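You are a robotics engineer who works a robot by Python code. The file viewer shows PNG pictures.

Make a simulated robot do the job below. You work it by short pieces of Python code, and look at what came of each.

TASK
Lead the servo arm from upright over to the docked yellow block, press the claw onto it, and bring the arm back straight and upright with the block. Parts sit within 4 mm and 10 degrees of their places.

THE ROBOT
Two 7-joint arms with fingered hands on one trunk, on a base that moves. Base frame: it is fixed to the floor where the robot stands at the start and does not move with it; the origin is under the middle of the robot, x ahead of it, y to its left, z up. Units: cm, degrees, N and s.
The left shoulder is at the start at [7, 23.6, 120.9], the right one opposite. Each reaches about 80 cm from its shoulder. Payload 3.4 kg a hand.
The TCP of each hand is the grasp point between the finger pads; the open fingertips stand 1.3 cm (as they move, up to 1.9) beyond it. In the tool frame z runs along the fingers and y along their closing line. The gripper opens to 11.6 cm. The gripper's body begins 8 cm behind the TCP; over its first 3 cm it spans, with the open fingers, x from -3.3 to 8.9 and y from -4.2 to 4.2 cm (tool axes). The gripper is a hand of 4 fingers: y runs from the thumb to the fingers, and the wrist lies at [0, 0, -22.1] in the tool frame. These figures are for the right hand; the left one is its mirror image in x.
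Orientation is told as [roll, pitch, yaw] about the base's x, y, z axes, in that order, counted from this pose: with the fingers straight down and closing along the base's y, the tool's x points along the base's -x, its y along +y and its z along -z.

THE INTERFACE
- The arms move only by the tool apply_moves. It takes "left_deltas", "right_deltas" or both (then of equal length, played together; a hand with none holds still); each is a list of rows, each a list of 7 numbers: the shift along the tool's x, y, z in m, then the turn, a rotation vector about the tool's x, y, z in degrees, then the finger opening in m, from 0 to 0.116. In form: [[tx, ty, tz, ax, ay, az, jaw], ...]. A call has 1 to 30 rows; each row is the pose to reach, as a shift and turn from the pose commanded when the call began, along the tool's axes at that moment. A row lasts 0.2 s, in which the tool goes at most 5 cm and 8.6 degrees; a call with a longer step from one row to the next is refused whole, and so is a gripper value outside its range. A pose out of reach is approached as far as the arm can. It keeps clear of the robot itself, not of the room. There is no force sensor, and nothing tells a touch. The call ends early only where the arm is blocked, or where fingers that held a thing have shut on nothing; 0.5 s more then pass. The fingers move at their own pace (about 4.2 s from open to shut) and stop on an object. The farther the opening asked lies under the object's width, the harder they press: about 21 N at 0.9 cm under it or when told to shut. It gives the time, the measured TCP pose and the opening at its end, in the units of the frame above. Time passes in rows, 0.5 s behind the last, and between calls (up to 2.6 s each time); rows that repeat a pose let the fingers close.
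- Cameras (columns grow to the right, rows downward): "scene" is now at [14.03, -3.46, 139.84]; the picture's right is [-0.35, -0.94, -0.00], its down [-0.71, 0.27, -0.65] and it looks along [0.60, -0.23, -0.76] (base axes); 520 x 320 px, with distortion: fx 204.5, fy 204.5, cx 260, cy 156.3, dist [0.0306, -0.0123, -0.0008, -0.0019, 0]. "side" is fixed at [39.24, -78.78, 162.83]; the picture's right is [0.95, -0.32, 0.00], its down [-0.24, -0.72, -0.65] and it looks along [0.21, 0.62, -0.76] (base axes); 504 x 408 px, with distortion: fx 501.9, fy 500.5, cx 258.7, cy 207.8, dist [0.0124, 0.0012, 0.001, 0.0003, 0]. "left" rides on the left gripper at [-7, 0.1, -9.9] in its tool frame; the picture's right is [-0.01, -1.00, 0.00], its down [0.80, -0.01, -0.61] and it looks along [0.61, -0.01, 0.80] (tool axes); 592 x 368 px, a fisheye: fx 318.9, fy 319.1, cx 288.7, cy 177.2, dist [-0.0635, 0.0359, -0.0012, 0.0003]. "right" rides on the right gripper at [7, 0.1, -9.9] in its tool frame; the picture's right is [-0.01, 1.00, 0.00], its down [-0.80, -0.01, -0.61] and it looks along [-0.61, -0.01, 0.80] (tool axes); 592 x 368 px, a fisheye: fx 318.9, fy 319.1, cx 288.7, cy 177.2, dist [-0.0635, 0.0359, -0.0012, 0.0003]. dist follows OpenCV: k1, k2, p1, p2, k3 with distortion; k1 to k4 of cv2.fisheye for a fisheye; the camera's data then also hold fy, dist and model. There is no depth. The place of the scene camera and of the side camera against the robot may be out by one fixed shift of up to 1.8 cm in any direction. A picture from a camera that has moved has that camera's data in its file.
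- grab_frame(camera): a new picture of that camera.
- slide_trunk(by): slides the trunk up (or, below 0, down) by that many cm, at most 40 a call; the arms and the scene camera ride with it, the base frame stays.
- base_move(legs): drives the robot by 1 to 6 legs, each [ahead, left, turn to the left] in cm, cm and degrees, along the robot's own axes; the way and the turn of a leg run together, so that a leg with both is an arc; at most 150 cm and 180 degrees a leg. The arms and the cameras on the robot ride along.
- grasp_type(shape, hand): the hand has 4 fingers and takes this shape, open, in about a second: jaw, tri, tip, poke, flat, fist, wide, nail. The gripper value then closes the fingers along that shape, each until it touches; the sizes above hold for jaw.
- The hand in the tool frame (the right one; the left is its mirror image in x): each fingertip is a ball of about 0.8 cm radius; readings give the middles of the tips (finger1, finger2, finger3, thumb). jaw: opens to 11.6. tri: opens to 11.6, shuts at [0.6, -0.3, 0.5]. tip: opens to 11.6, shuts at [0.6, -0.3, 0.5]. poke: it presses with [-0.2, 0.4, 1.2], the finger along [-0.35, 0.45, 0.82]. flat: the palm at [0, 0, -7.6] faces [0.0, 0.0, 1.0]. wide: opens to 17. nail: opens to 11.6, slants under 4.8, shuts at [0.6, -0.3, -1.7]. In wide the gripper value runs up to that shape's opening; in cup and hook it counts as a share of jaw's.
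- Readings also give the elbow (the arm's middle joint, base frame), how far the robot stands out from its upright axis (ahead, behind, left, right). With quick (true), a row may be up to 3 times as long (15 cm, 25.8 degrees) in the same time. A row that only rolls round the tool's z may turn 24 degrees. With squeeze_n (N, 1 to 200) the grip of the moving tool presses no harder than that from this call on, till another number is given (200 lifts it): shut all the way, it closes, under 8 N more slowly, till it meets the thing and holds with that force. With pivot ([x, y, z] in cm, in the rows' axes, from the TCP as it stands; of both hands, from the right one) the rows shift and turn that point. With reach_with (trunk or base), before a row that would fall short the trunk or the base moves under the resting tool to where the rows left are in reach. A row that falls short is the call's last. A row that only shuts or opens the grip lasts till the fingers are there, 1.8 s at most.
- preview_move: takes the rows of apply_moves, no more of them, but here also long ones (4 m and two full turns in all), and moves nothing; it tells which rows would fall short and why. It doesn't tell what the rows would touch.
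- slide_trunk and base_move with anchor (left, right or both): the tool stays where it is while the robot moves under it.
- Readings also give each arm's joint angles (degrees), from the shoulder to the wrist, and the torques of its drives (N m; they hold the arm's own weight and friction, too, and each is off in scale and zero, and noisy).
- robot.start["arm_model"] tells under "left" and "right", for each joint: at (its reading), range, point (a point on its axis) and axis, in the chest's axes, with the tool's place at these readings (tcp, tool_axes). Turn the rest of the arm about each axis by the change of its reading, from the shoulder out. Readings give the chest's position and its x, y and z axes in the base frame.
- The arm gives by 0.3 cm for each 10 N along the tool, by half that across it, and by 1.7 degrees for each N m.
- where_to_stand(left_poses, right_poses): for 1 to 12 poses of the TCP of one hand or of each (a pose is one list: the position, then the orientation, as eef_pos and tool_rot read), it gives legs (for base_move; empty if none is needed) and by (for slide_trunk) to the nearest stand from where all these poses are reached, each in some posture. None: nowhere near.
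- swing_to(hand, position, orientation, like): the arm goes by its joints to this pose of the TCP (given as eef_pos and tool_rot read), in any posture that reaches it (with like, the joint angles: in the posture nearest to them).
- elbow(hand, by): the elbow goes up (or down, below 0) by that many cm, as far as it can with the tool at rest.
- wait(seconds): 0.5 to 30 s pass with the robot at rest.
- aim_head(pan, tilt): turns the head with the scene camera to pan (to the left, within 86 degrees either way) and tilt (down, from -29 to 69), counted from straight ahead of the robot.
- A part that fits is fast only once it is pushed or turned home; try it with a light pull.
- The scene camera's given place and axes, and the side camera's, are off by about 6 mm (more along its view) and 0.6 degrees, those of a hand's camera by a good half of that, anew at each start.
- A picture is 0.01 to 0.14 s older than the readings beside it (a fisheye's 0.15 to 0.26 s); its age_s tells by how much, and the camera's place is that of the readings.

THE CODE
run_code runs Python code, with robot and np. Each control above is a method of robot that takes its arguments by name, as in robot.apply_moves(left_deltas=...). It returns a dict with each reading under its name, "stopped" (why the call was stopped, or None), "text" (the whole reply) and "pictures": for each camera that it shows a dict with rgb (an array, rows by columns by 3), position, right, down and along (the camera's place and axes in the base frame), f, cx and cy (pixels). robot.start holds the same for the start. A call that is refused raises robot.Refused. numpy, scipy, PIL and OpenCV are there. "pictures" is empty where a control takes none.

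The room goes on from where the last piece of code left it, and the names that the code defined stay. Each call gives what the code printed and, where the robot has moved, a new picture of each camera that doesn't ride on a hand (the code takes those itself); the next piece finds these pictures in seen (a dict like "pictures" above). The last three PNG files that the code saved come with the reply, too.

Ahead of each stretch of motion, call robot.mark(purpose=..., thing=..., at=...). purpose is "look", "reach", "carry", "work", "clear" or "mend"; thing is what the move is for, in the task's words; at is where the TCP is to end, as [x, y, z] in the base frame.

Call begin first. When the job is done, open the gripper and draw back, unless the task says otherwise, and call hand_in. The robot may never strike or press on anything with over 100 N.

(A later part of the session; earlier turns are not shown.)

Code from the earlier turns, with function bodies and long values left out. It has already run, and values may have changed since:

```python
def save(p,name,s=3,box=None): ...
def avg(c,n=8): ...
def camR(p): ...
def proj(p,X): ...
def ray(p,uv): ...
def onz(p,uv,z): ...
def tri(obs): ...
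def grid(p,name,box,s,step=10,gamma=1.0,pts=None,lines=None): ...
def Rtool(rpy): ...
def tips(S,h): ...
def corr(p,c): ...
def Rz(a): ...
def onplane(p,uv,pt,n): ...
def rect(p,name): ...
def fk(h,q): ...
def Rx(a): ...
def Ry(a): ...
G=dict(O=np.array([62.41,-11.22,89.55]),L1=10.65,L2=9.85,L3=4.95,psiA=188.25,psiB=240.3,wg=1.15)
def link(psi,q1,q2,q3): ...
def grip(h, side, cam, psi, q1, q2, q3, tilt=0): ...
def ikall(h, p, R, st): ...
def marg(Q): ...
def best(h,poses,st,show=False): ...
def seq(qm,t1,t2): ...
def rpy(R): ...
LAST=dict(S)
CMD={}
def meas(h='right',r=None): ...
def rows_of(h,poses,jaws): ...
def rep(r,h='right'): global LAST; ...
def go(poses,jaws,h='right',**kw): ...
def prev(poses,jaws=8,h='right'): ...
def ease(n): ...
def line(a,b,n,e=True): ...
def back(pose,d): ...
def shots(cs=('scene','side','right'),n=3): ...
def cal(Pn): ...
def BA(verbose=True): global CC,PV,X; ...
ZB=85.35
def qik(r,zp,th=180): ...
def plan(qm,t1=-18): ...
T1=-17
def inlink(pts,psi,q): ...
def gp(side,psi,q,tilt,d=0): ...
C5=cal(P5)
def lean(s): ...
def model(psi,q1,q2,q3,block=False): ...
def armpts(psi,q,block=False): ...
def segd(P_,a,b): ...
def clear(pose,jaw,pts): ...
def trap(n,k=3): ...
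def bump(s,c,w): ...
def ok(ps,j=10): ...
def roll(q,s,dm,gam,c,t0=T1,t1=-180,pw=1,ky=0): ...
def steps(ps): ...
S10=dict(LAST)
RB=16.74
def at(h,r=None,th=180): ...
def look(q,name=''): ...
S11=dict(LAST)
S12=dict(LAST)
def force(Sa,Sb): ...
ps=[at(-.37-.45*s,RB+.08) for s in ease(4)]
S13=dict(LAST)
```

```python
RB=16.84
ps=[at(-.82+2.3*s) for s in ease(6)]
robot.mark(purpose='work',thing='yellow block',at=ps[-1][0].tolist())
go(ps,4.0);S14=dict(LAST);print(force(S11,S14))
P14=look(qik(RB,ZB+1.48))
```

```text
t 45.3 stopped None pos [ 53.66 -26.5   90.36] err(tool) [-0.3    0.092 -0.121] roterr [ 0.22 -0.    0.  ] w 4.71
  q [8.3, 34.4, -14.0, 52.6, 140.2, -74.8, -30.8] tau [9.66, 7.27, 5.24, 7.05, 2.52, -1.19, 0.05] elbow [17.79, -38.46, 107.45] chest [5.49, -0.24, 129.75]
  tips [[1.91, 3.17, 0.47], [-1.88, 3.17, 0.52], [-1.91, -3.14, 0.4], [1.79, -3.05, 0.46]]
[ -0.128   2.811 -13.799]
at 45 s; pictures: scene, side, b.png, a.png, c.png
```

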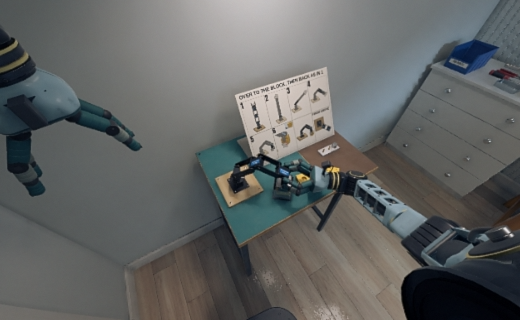

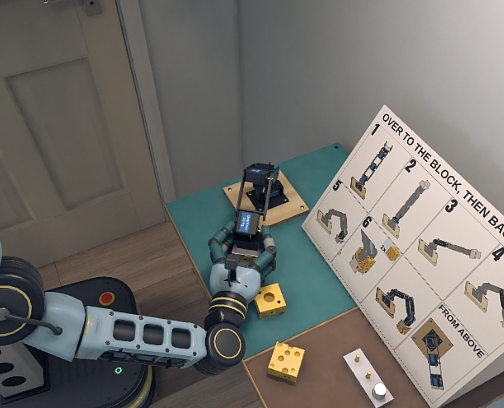

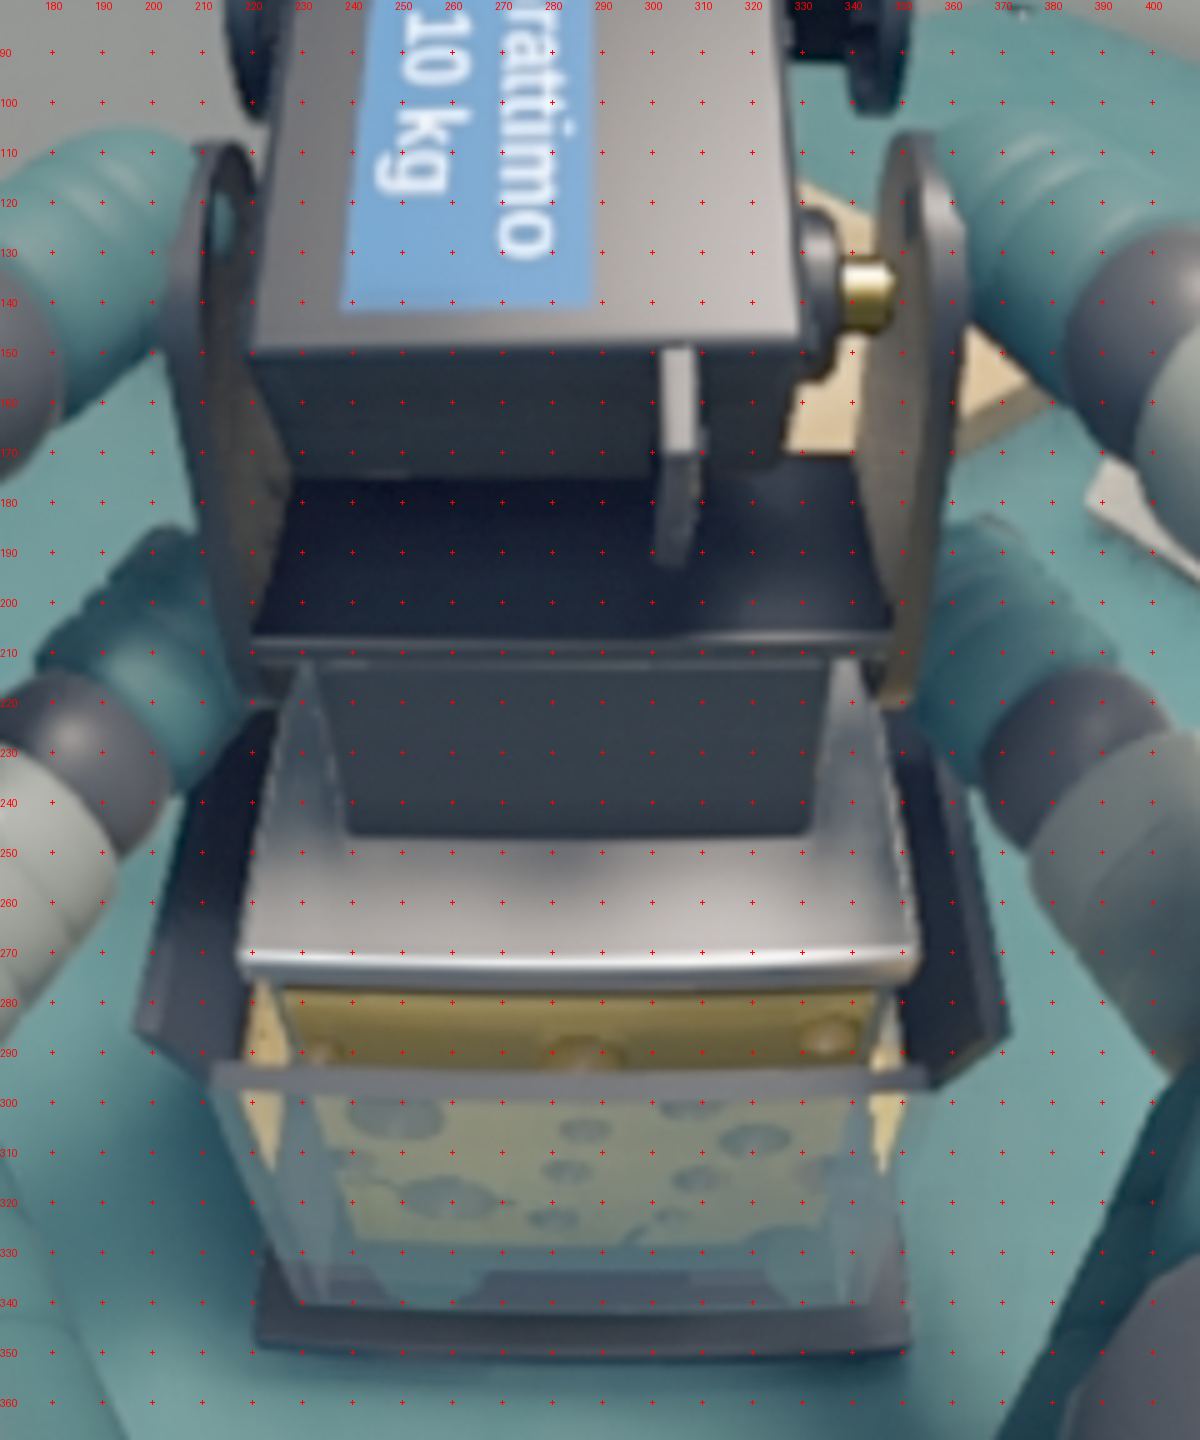

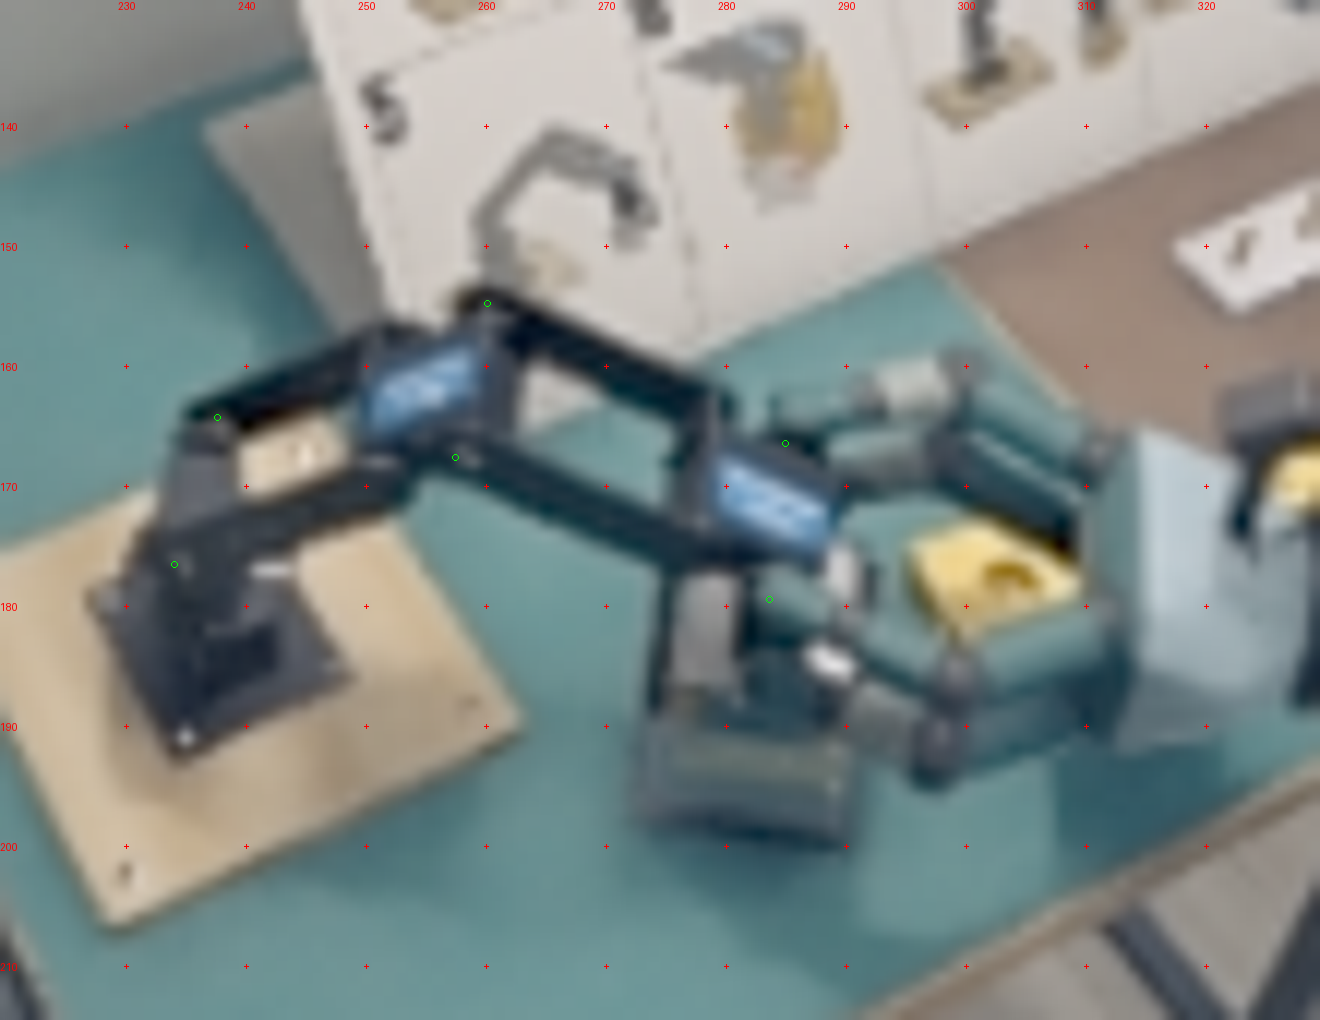

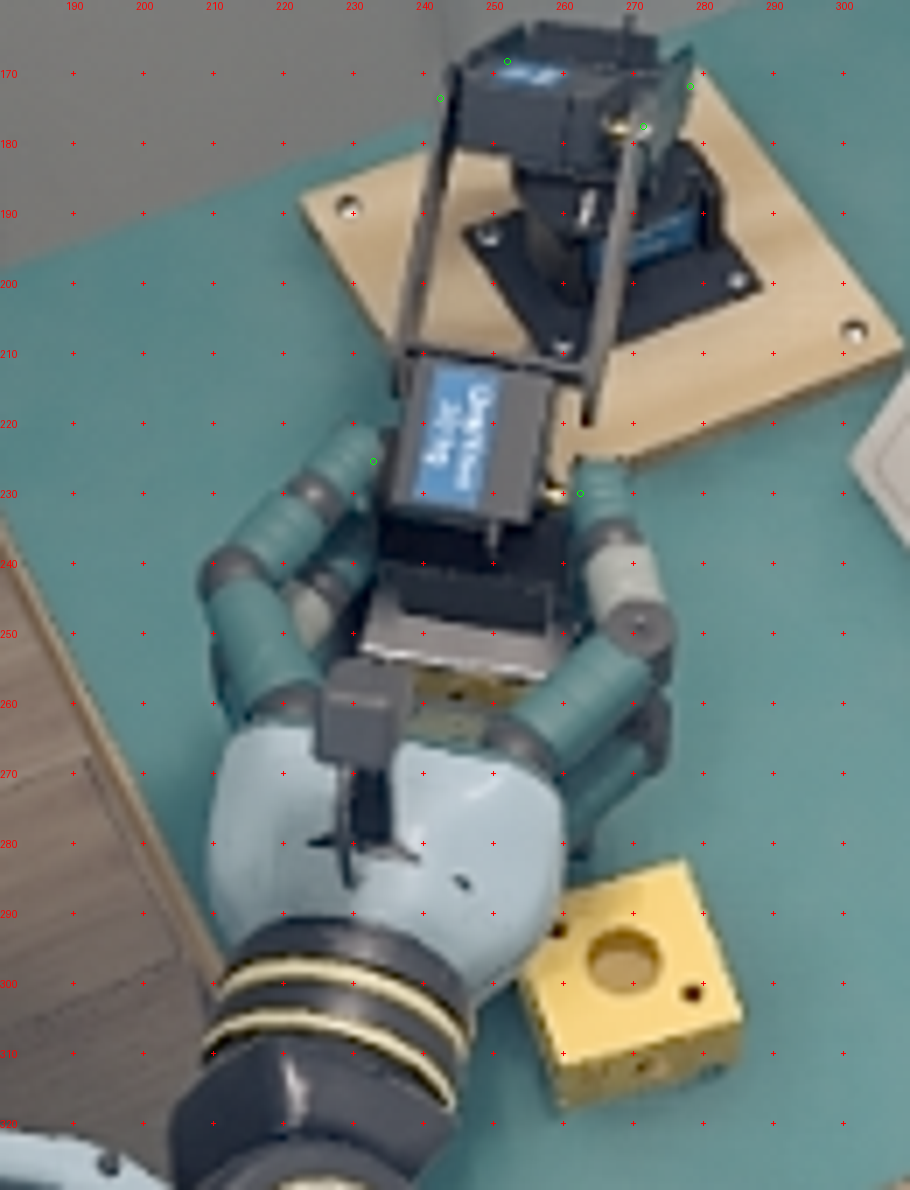

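```python
from scipy.interpolate import PchipInterpolator
def qblk(h,th):
    # block's bottom centre over the dock's middle, lifted by h
    a=np.radians(th);return qik(RB-4.9*np.sin(a),ZB-4.9+h-4.9*np.cos(a),th)
hs=[1.7,2.1,2.7,3.4,4.1,4.8,5.5,6.2,7.0,7.9];ths=[180,180,180,180,179.5,178.5,177,175,172,168]
qs=[qblk(h,t) for h,t in zip(hs,ths)]
qm2=np.array([21,25,13.])
v=np.r_[.75,.9,[1]*14,.8,.6,.4,.2];s=np.cumsum(v)/v.sum()
qs+= [qs[9]+(qm2-qs[9])*x for x in s]
b=Rz(G['psiB'])[:,0]
for q in qs[:16]:
    E,W,d,f=link(G['psiB'],*q);c=[W+d*9.85+f*u for u in(2.45,-2.45)];print(q,[(round((x-G['O'])@b-RB,2),round(x[2],2)) for x in c])
ps=[gp(1,G['psiB'],q,0) for q in qs];print(len(ps),steps(ps),ok(ps))
```

```text
[50.164 67.238 62.598] [(np.float64(-2.45), np.float64(82.15)), (np.float64(2.45), np.float64(82.15))]
[49.113 66.643 64.244] [(np.float64(-2.45), np.float64(82.55)), (np.float64(2.45), np.float64(82.55))]
[47.643 65.564 66.793] [(np.float64(-2.45), np.float64(83.15)), (np.float64(2.45), np.float64(83.15))]
[46.099 64.015 69.886] [(np.float64(-2.45), np.float64(83.85)), (np.float64(2.45), np.float64(83.85))]
[44.253 63.038 72.209] [(np.float64(-2.45), np.float64(84.53)), (np.float64(2.45), np.float64(84.57))]
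[42.081 62.642 73.777] [(np.float64(-2.45), np.float64(85.19)), (np.float64(2.45), np.float64(85.31))]
[39.574 62.823 74.603] [(np.float64(-2.45), np.float64(85.82)), (np.float64(2.45), np.float64(86.08))]
[36.732 63.571 74.697] [(np.float64(-2.44), np.float64(86.44)), (np.float64(2.44), np.float64(86.86))]
[32.984 65.272 73.743] [(np.float64(-2.43), np.float64(87.11)), (np.float64(2.43), np.float64(87.79))]
[28.446 67.737 71.817] [(np.float64(-2.4), np.float64(87.84)), (np.float64(2.4), np.float64(88.86))]
[28.129 65.921 69.318] [(np.float64(-1.6), np.float64(88.24)), (np.float64(3.1), np.float64(89.64))]
[27.75  63.742 66.319] [(np.float64(-0.66), np.float64(88.8)), (np.float64(3.88), np.float64(90.65))]
[27.328 61.32  62.986] [(np.float64(0.35), np.float64(89.54)), (np.float64(4.66), np.float64(91.86))]
[26.906 58.899 59.654] [(np.float64(1.3), np.float64(90.39)), (np.float64(5.33), np.float64(93.16))]
[26.484 56.478 56.321] [(np.float64(2.18), np.float64(91.34)), (np.float64(5.9), np.float64(94.54))]
[26.062 54.056 52.989] [(np.float64(2.99), np.float64(92.4)), (np.float64(6.34), np.float64(95.98))]
30 (np.float64(1.026607646267093), np.float64(6.175637393767733)) OK
at 45 s; pictures: scene, side
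```

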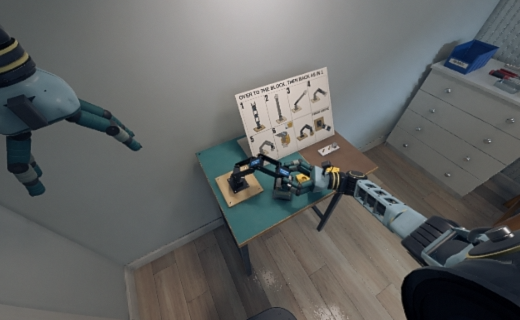

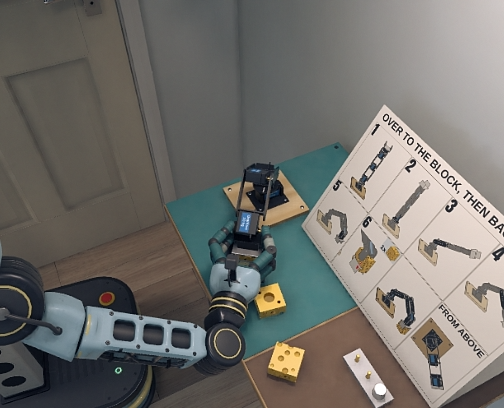

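```python
robot.mark(purpose='carry',thing='servo arm with the yellow block',at=ps[-1][0].tolist())
go(ps,4.0);S15=dict(LAST)
P15=shots();C15=cal(P15)
def model(psi,q1,q2,q3,block=False):
    E,W,d,f=link(psi,q1,q2,q3);a=np.cross(d,f);L=[]
    def loop(pts): L.extend([(pts[i],pts[(i+1)%len(pts)]) for i in range(len(pts))])
    F=lambda u,v,w:W+u*f+v*a+w*d
    for s in (-1,1):
        loop([F(-1.9,2.66*s,G['L3']),F(-1.9,2.66*s,G['L3']+2.58),F(1.9,2.66*s,G['L3']+2.58),F(1.9,2.66*s,G['L3'])])
        for J,dd,l in [(W,d,2.5),(E,(W-E)/G['L2'],G['L2']-2.9),(G['O'],(E-G['O'])/G['L1'],G['L1']-2.8)]:
            ff=np.cross(a,dd);t=np.radians(np.arange(0,181,45))
            loop([J+2.6*s*a+l*dd+1.25*(np.cos(x)*ff+np.sin(x)*dd) for x in t]+[J+2.6*s*a-1.25*(np.cos(x)*ff+np.sin(x)*dd) for x in t])
    loop([F(-2.4,-2.75,G['L3']),F(-2.4,2.75,G['L3']),F(2.4,2.75,G['L3']),F(2.4,-2.75,G['L3'])])
    if block: loop([F(u*2.4,v*2.4,G['L3']+4.85) for u,v in [(-1,-1),(-1,1),(1,1),(1,-1)]])
    return L,np.array([J+2.7*s*a for J in (G['O'],E,W) for s in (-1,1)])
L,pins=model(G['psiB'],*qm2,True)
grid(C15['right'],'b.png',(120,0,460,368),4,step=20,gamma=.6,lines=L,pts=pins)
grid(C15['scene'],'a.png',(210,95,330,205),10,gamma=.6,pts=pins,lines=L)
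grid(C15['side'],'c.png',(180,70,330,280),6,gamma=.7,pts=pins,lines=L)
```

```text
t 51.8 stopped None pos [ 56.54 -21.54 107.28] err(tool) [-0.073  0.114  0.218] roterr [0.24 0.3  0.07] w 4.72
  q [88.7, 21.6, -94.1, 66.5, 82.4, -115.0, 73.5] tau [14.59, -0.76, 5.76, -0.17, -0.54, -0.38, 0.05] elbow [38.4, -30.92, 128.59] chest [5.3, 0.05, 129.73]
  tips [[1.91, 3.17, 0.47], [-1.88, 3.17, 0.52], [-1.91, -3.14, 0.4], [1.79, -3.05, 0.46]]
at 52 s; pictures: scene, side, b.png, a.png, c.png
```

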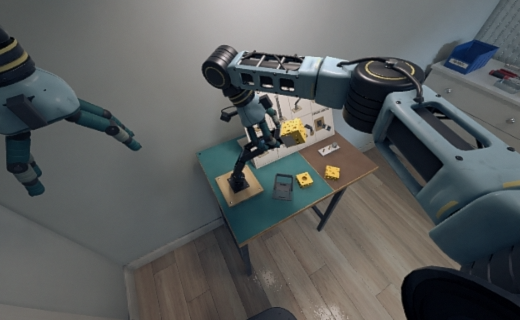

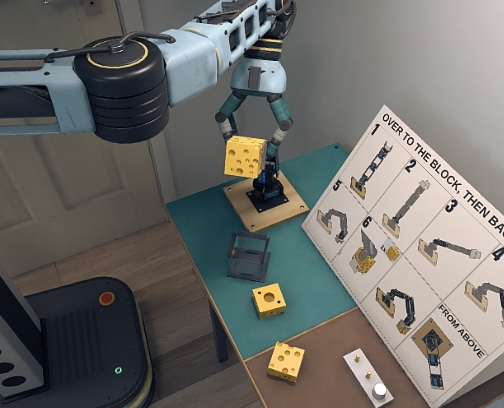

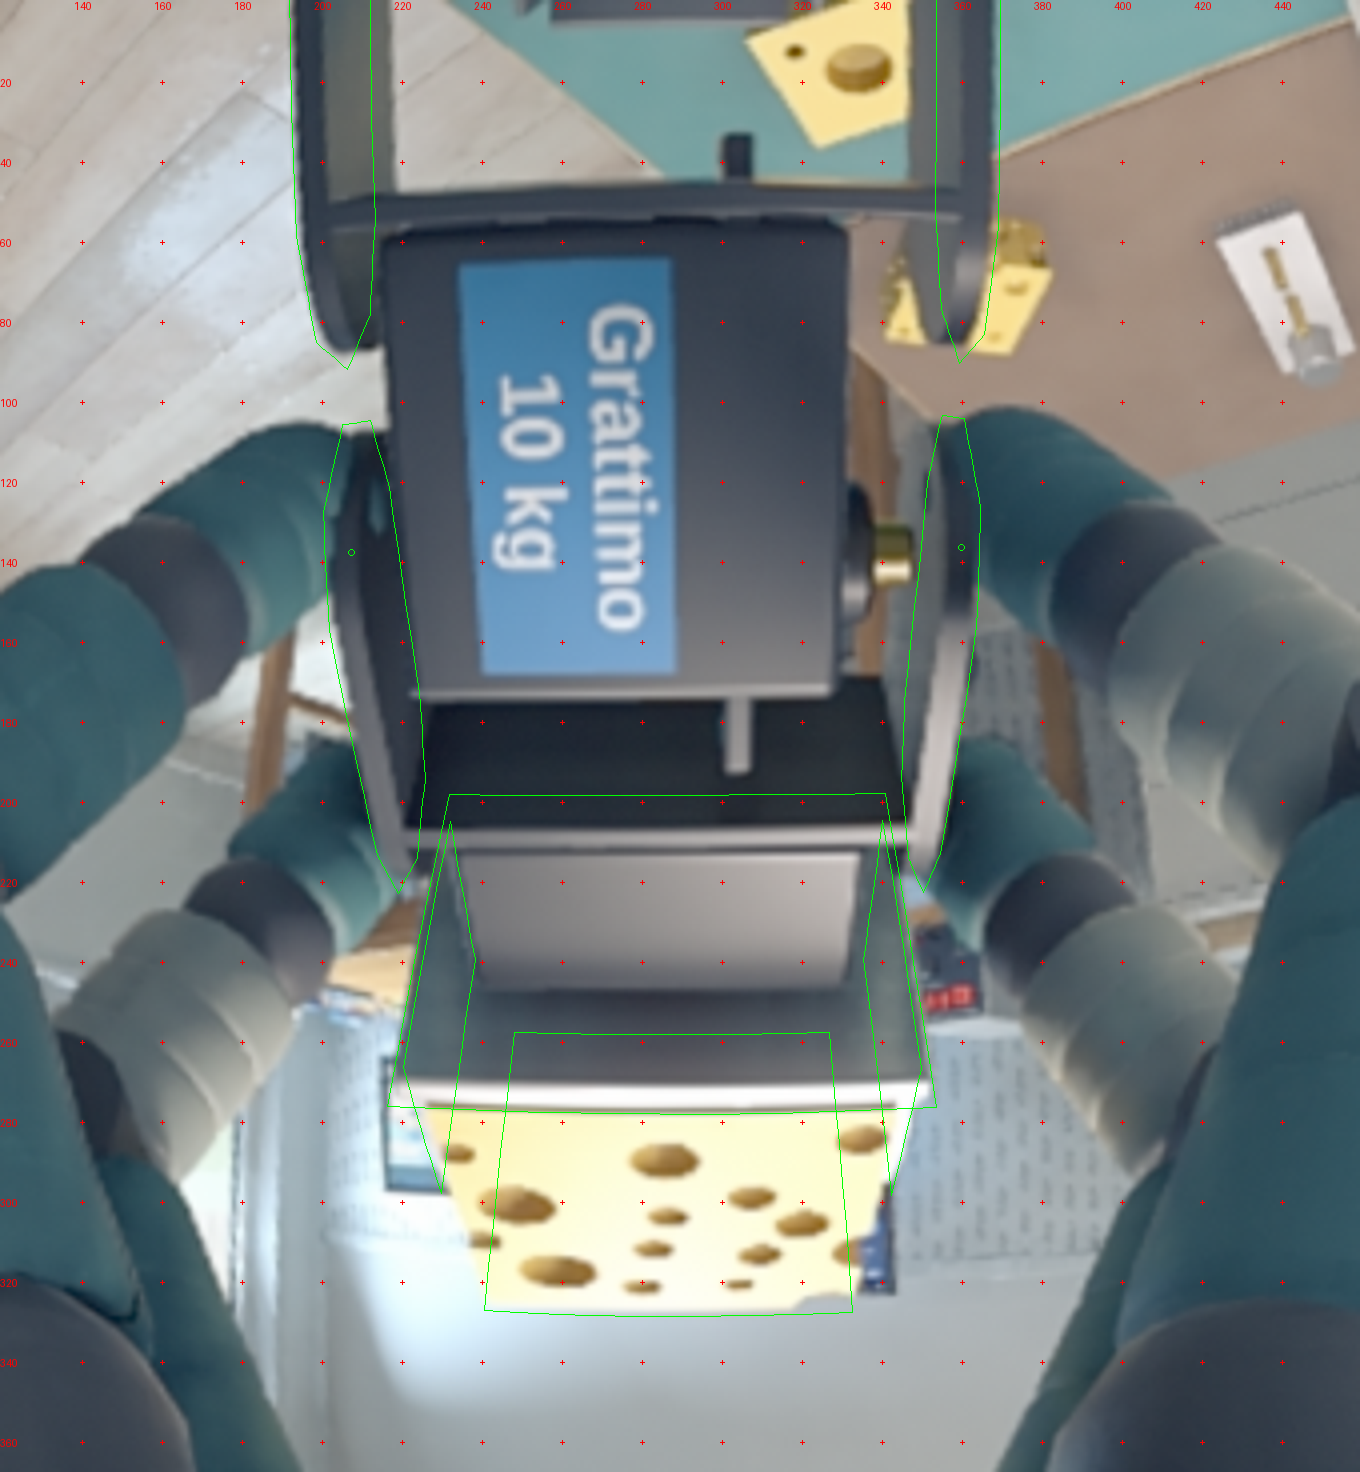

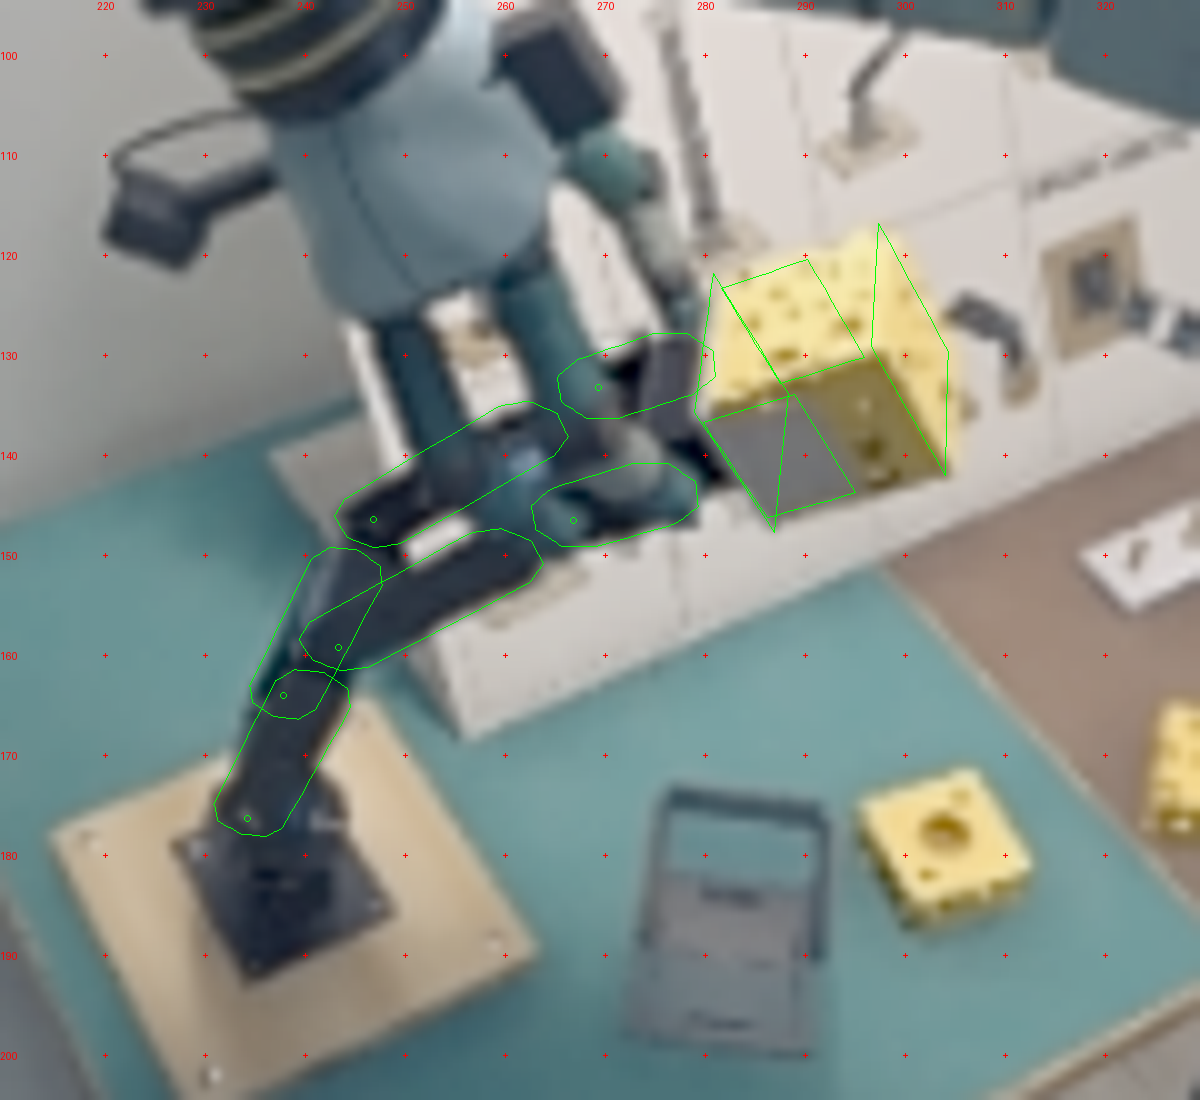

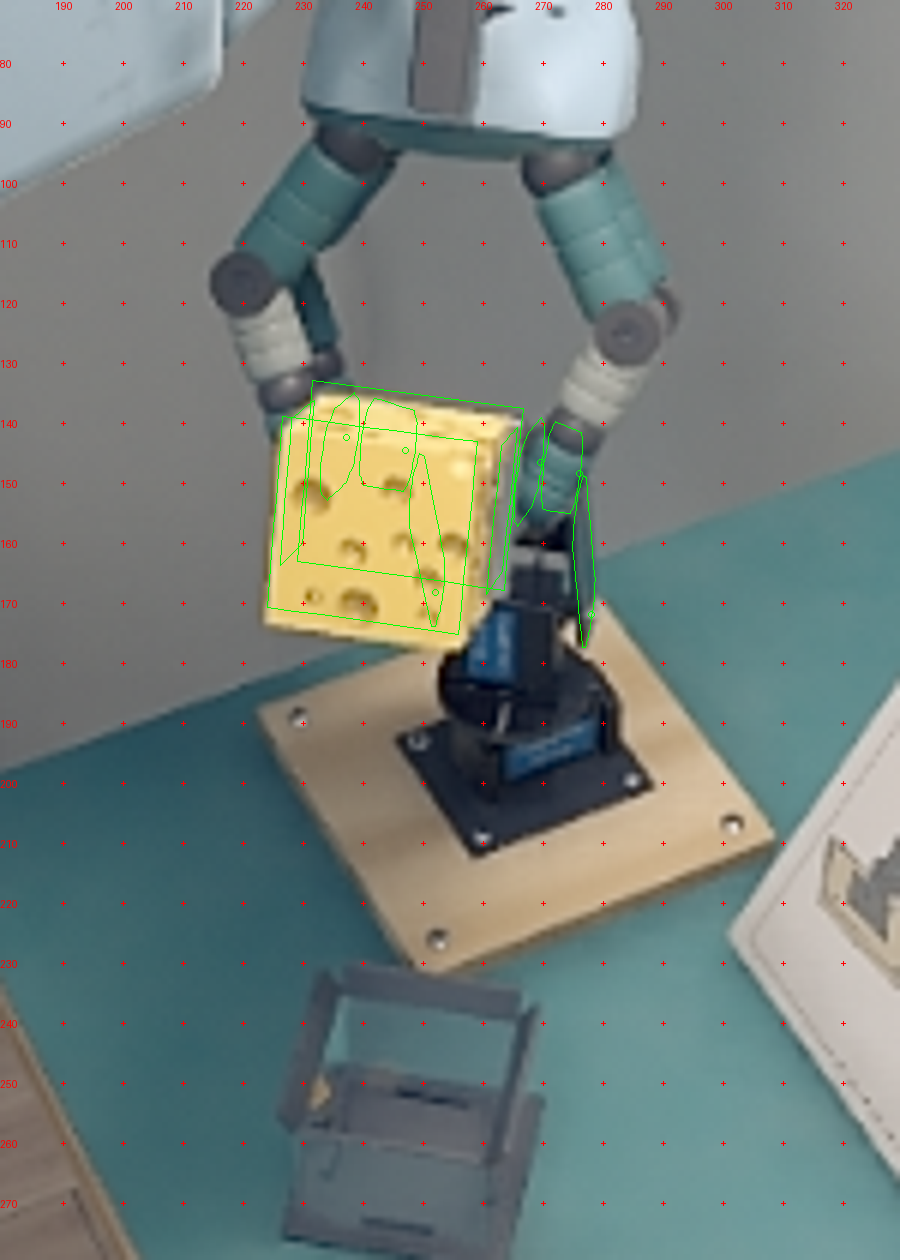

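```python
qa=np.array([21.4,25.3,13.]);pts=armpts(G['psiB'],qa,True);G['wg']=1.25
def rollback(dm,gam,c=.35,t0=T1,n=28): return [roll(qa,1-s,dm,gam,c,t0) for s in trap(n,3)]
def g3(t0,n=5): return [gp(-1,G['psiB'],qa*(1-s),t0) for s in np.linspace(0,1,n+1)[1:]]+[gp(-1,p,[0,0,0],t0) for p in np.linspace(G['psiB'],G['psiA'],n+3)[1:]]+[gp(-1,G['psiA'],[0,0,0],t0,5)]
for dm in [4.5,6]:
    for gam in [0,10,-27]:
        ps=rollback(dm,gam);print(dm,gam,steps(ps),np.min([clear(p,10,pts) for p in ps],0),min((p-22.1*R[:,2])[2] for p,R in ps).round(1),ok(ps),ok(ps[1::2]+g3(T1)))
```

```text
4.5 0 (np.float64(0.5798434838254044), np.float64(6.520000000000054)) [1.1 2.4] 91.6 OK OK
4.5 10 (np.float64(0.5798434838254044), np.float64(6.755577647673581)) [0.9 2.1] 91.6 OK OK
4.5 -27 (np.float64(0.5798434838254044), np.float64(8.081420514206956)) [0.7 1.9] 91.6 (row 18: joint 3, 7 at its e (row 9: joint 3, 7 at its en
6 0 (np.float64(0.7640828575804848), np.float64(6.520000000000054)) [1.8 3.3] 91.6 OK OK
6 10 (np.float64(0.7640828575804848), np.float64(6.755577647673581)) [1.7 3.1] 91.6 OK OK
6 -27 (np.float64(0.7640828575804848), np.float64(8.081420514206956)) [1.3 2.8] 91.6 OK OK
at 52 s; pictures: scene, side
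```

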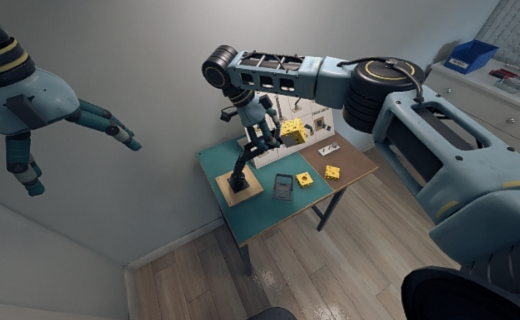

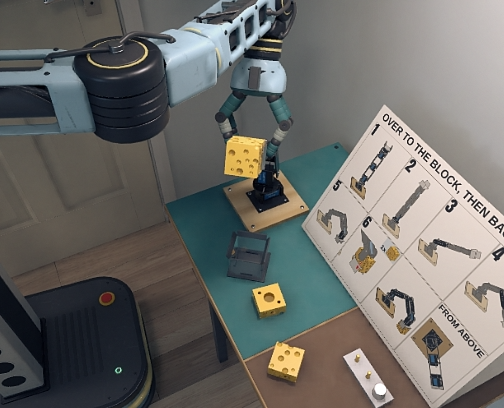

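```python
ps=rollback(6,0);jw=np.r_[8.5,9,9.5,10,[10.4]*17,np.linspace(10,7.5,7)]
print([float(clear(p,j-.4,pts)[0]) for p,j in zip(ps,jw)])
robot.mark(purpose='reach',thing='servo arm',at=ps[-1][0].tolist())
go([CMD['right']]+ps,np.r_[8,jw]);S16=dict(LAST)
P16=shots();C16=cal(P16)
L,pins=model(G['psiB'],*qa,True);print(inlink(tips(LAST,'right'),G['psiB'],qa))
grid(C16['right'],'b.png',(120,0,460,368),4,step=20,gamma=.6,lines=L,pts=np.r_[pins,tips(LAST,'right')])
grid(C16['scene'],'a.png',(210,95,330,205),10,gamma=.6,pts=pins,lines=L)
grid(C16['side'],'c.png',(180,70,330,280),6,gamma=.7,pts=pins,lines=L)
```

```text
[1.4, 1.6, 1.9, 2.1, 2.3, 2.2, 2.2, 2.2, 2.2, 2.2, 2.2, 2.2, 2.2, 2.2, 2.2, 2.2, 2.2, 2.2, 2.1, 1.8, 2.0, 2.0, 1.8, 1.7, 1.5, 1.3, 1.1, 0.9]
t 59.8 stopped None pos [ 56.1  -22.33 106.65] err(tool) [ 0.16   0.127 -0.102] roterr [ 0.06 -0.2   0.15] w 7.41
  q [13.4, 11.3, 7.9, 55.3, 144.6, -91.8, -25.0] tau [7.21, 2.61, 1.05, 5.5, 0.64, -0.34, -0.01] elbow [21.09, -29.58, 104.51] chest [5.3, 0.04, 129.7]
  tips [[1.88, 4.49, 0.54], [-1.98, 4.52, 0.53], [-1.91, -4.5, 0.54], [1.83, -4.5, 0.53]]
[[-0.544  4.621  3.203]
 [ 0.607  4.641 -0.482]
 [ 0.579 -4.379 -0.393]
 [-0.517 -4.369  3.183]]
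at 60 s; pictures: scene, side, b.png, a.png, c.png
```

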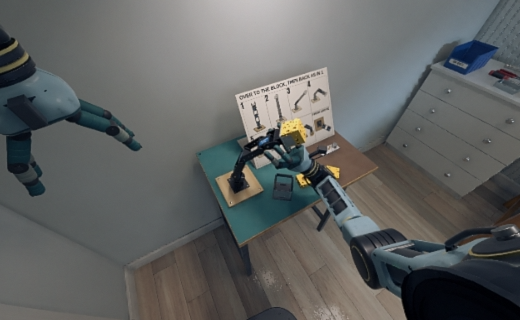

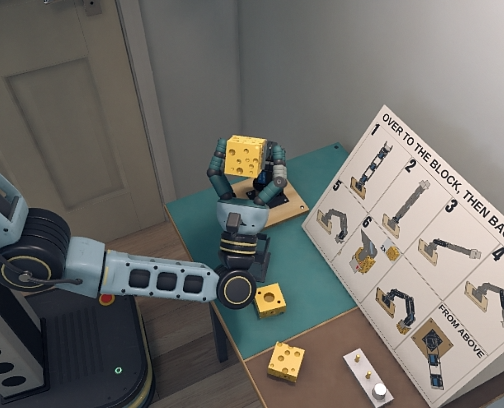

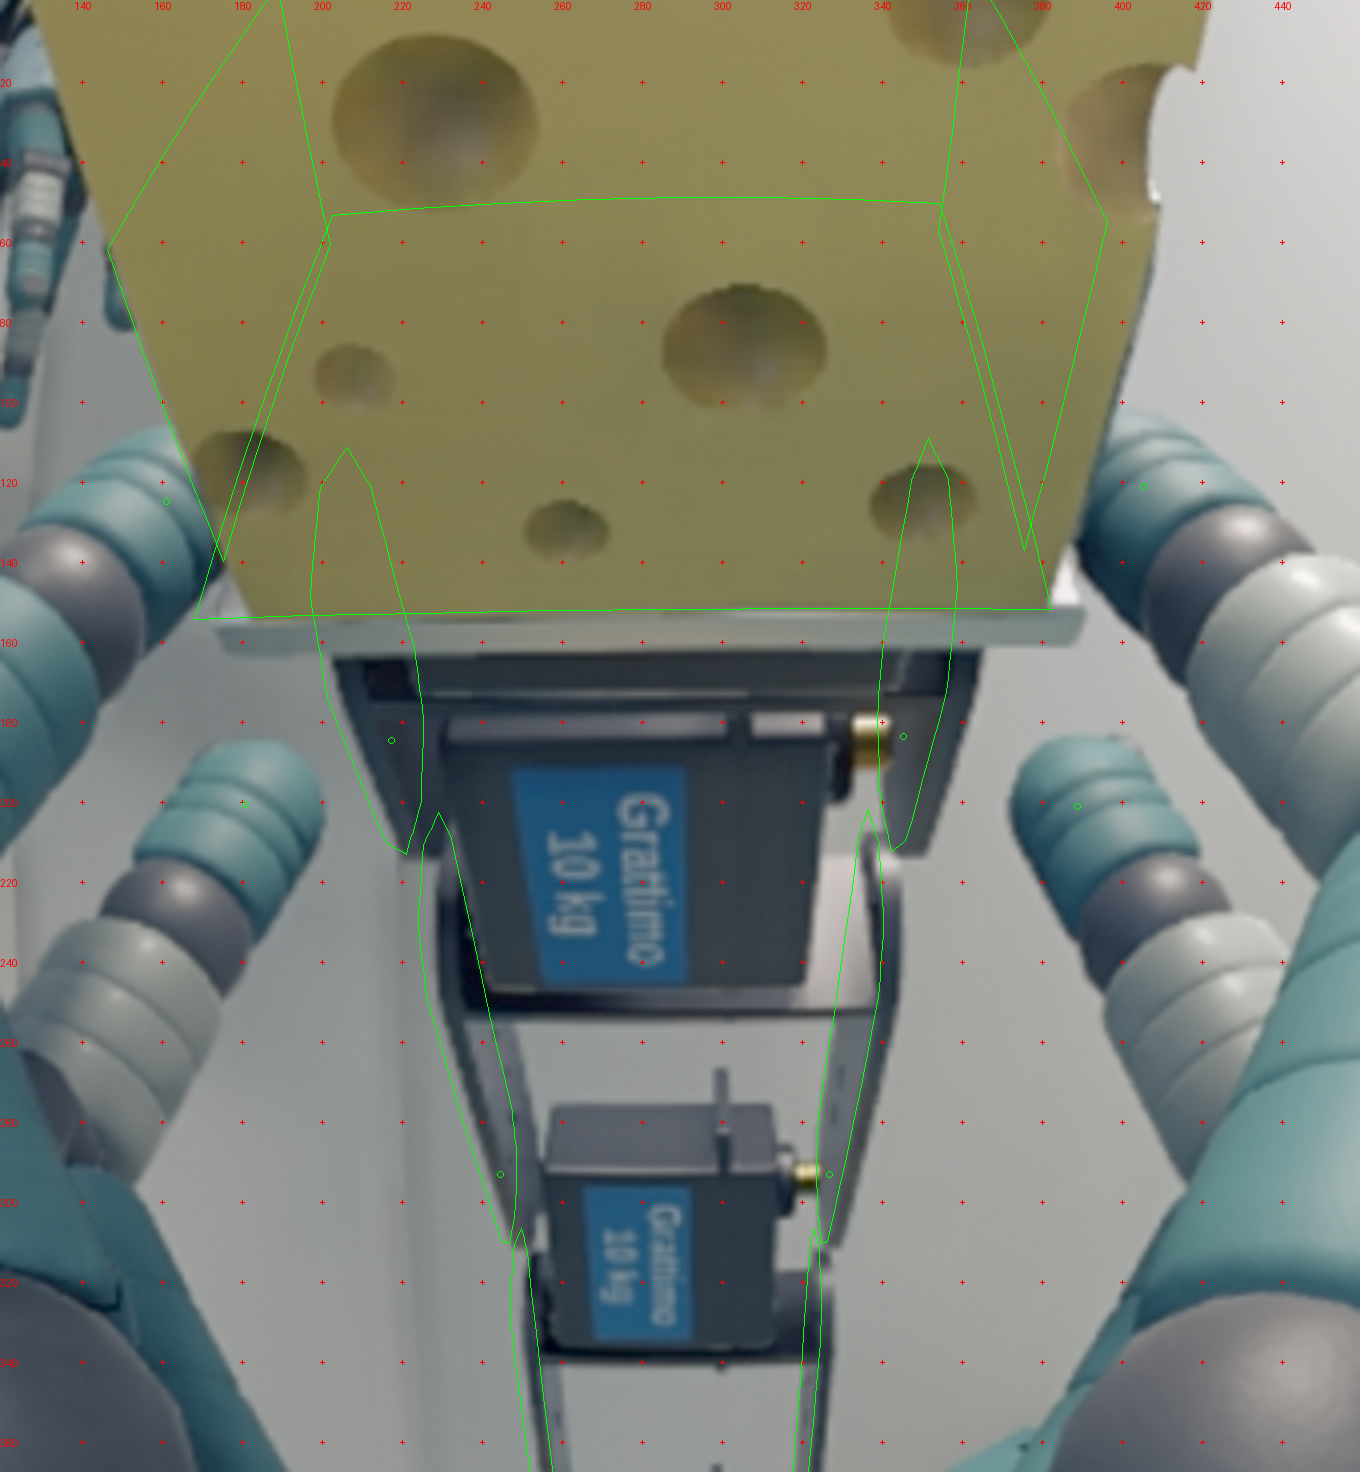

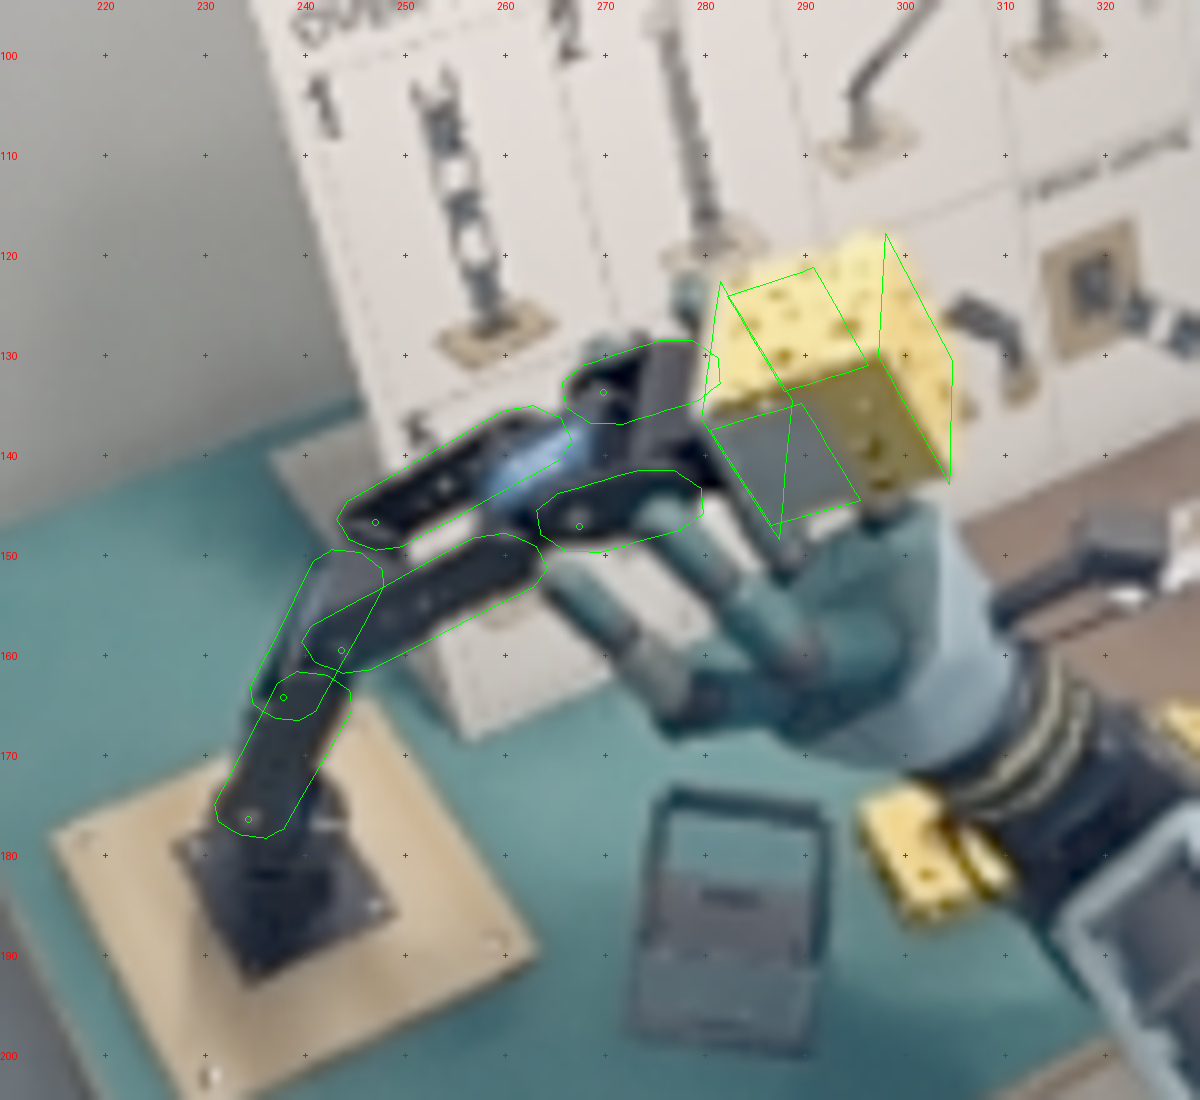

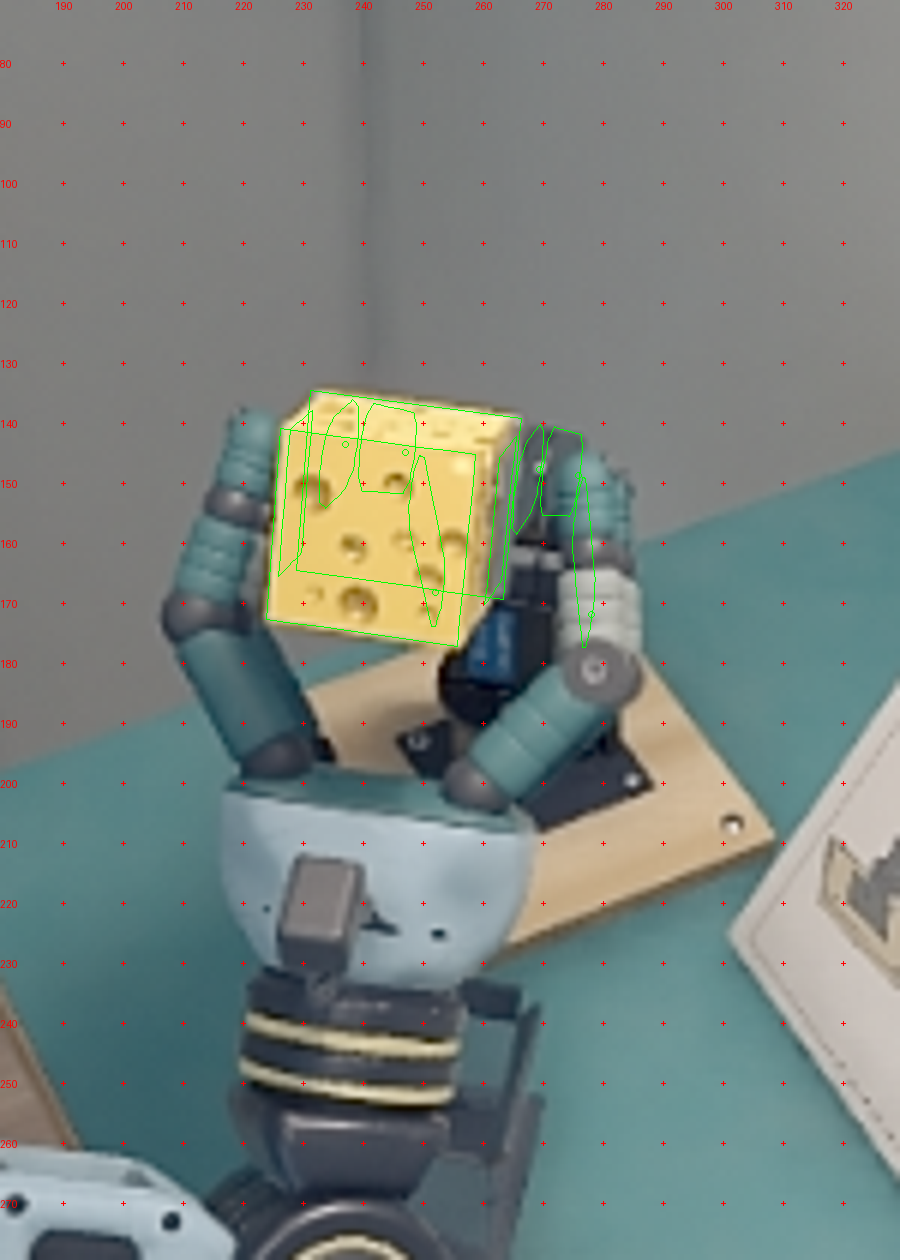

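```python
def erect(psi,q,ext):
    p,R=gp(-1,psi,q,T1);E,W,d,f=link(psi,*q);u=W-G['O'];return p+ext*u/np.linalg.norm(u),R
qe=np.array([-.4,0,0])
ps=[erect(G['psiB'],qa+(qe-qa)*s,.15*s) for s in ease(17)]
yb=[erect(G['psiB']+(G['psiA']-G['psiB'])*s,[0,0,0],0) for s in ease(13)]
res=ok(ps,4);print(steps(ps),res,ok(ps+yb,4))
if res=='OK':
    robot.mark(purpose='reach',thing='servo arm',at=CMD['right'][0].tolist())
    go([CMD['right']]*2,4.0)
    if 4.5<LAST['right_grip_width']<5.1:
        robot.mark(purpose='work',thing='servo arm with the yellow block',at=ps[-1][0].tolist())
        go(ps,4.0);S17=dict(LAST)
    P17=shots();C17=cal(P17)
    L,pins=model(G['psiB'],0,0,0,True)
    grid(C17['right'],'b.png',(160,130,410,368),6,step=10,gamma=.55)
    grid(C17['scene'],'a.png',(195,70,275,205),11,gamma=.6,pts=pins,lines=L)
    grid(C5['right'],'c.png',(160,130,410,368),6,step=10,gamma=.55)
```

```text
(np.float64(1.1852813730124876), np.float64(5.296824750661505)) OK OK
t 61.7 stopped None pos [ 56.12 -22.31 106.68] err(tool) [ 0.163  0.134 -0.062] roterr [-0.06 -0.    0.22] w 4.69
  q [13.3, 11.3, 7.9, 55.5, 144.7, -91.6, -25.0] tau [6.54, 3.51, 0.99, 5.2, 0.5, -0.17, 0.02] elbow [20.88, -29.36, 104.23] chest [5.28, 0.07, 129.7]
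  tips [[1.88, 3.13, 0.45], [-1.89, 3.2, 0.38], [-1.83, -3.09, 0.44], [1.82, -3.01, 0.41]]
t 65.5 stopped None pos [ 62.04 -11.84 111.33] err(tool) [-0.398  0.043 -0.138] roterr [ 0.03 -0.1   0.08] w 4.69
  q [23.7, 38.1, -19.7, 100.4, 92.3, -51.1, 42.6] tau [12.76, 2.94, 7.06, 7.77, 1.35, 2.05, -0.01] elbow [23.59, -39.76, 110.62] chest [5.33, -0.03, 129.9]
  tips [[1.88, 3.13, 0.45], [-1.89, 3.2, 0.38], [-1.83, -3.09, 0.44], [1.82, -3.01, 0.41]]
at 66 s; pictures: scene, side, b.png, a.png, c.png
```

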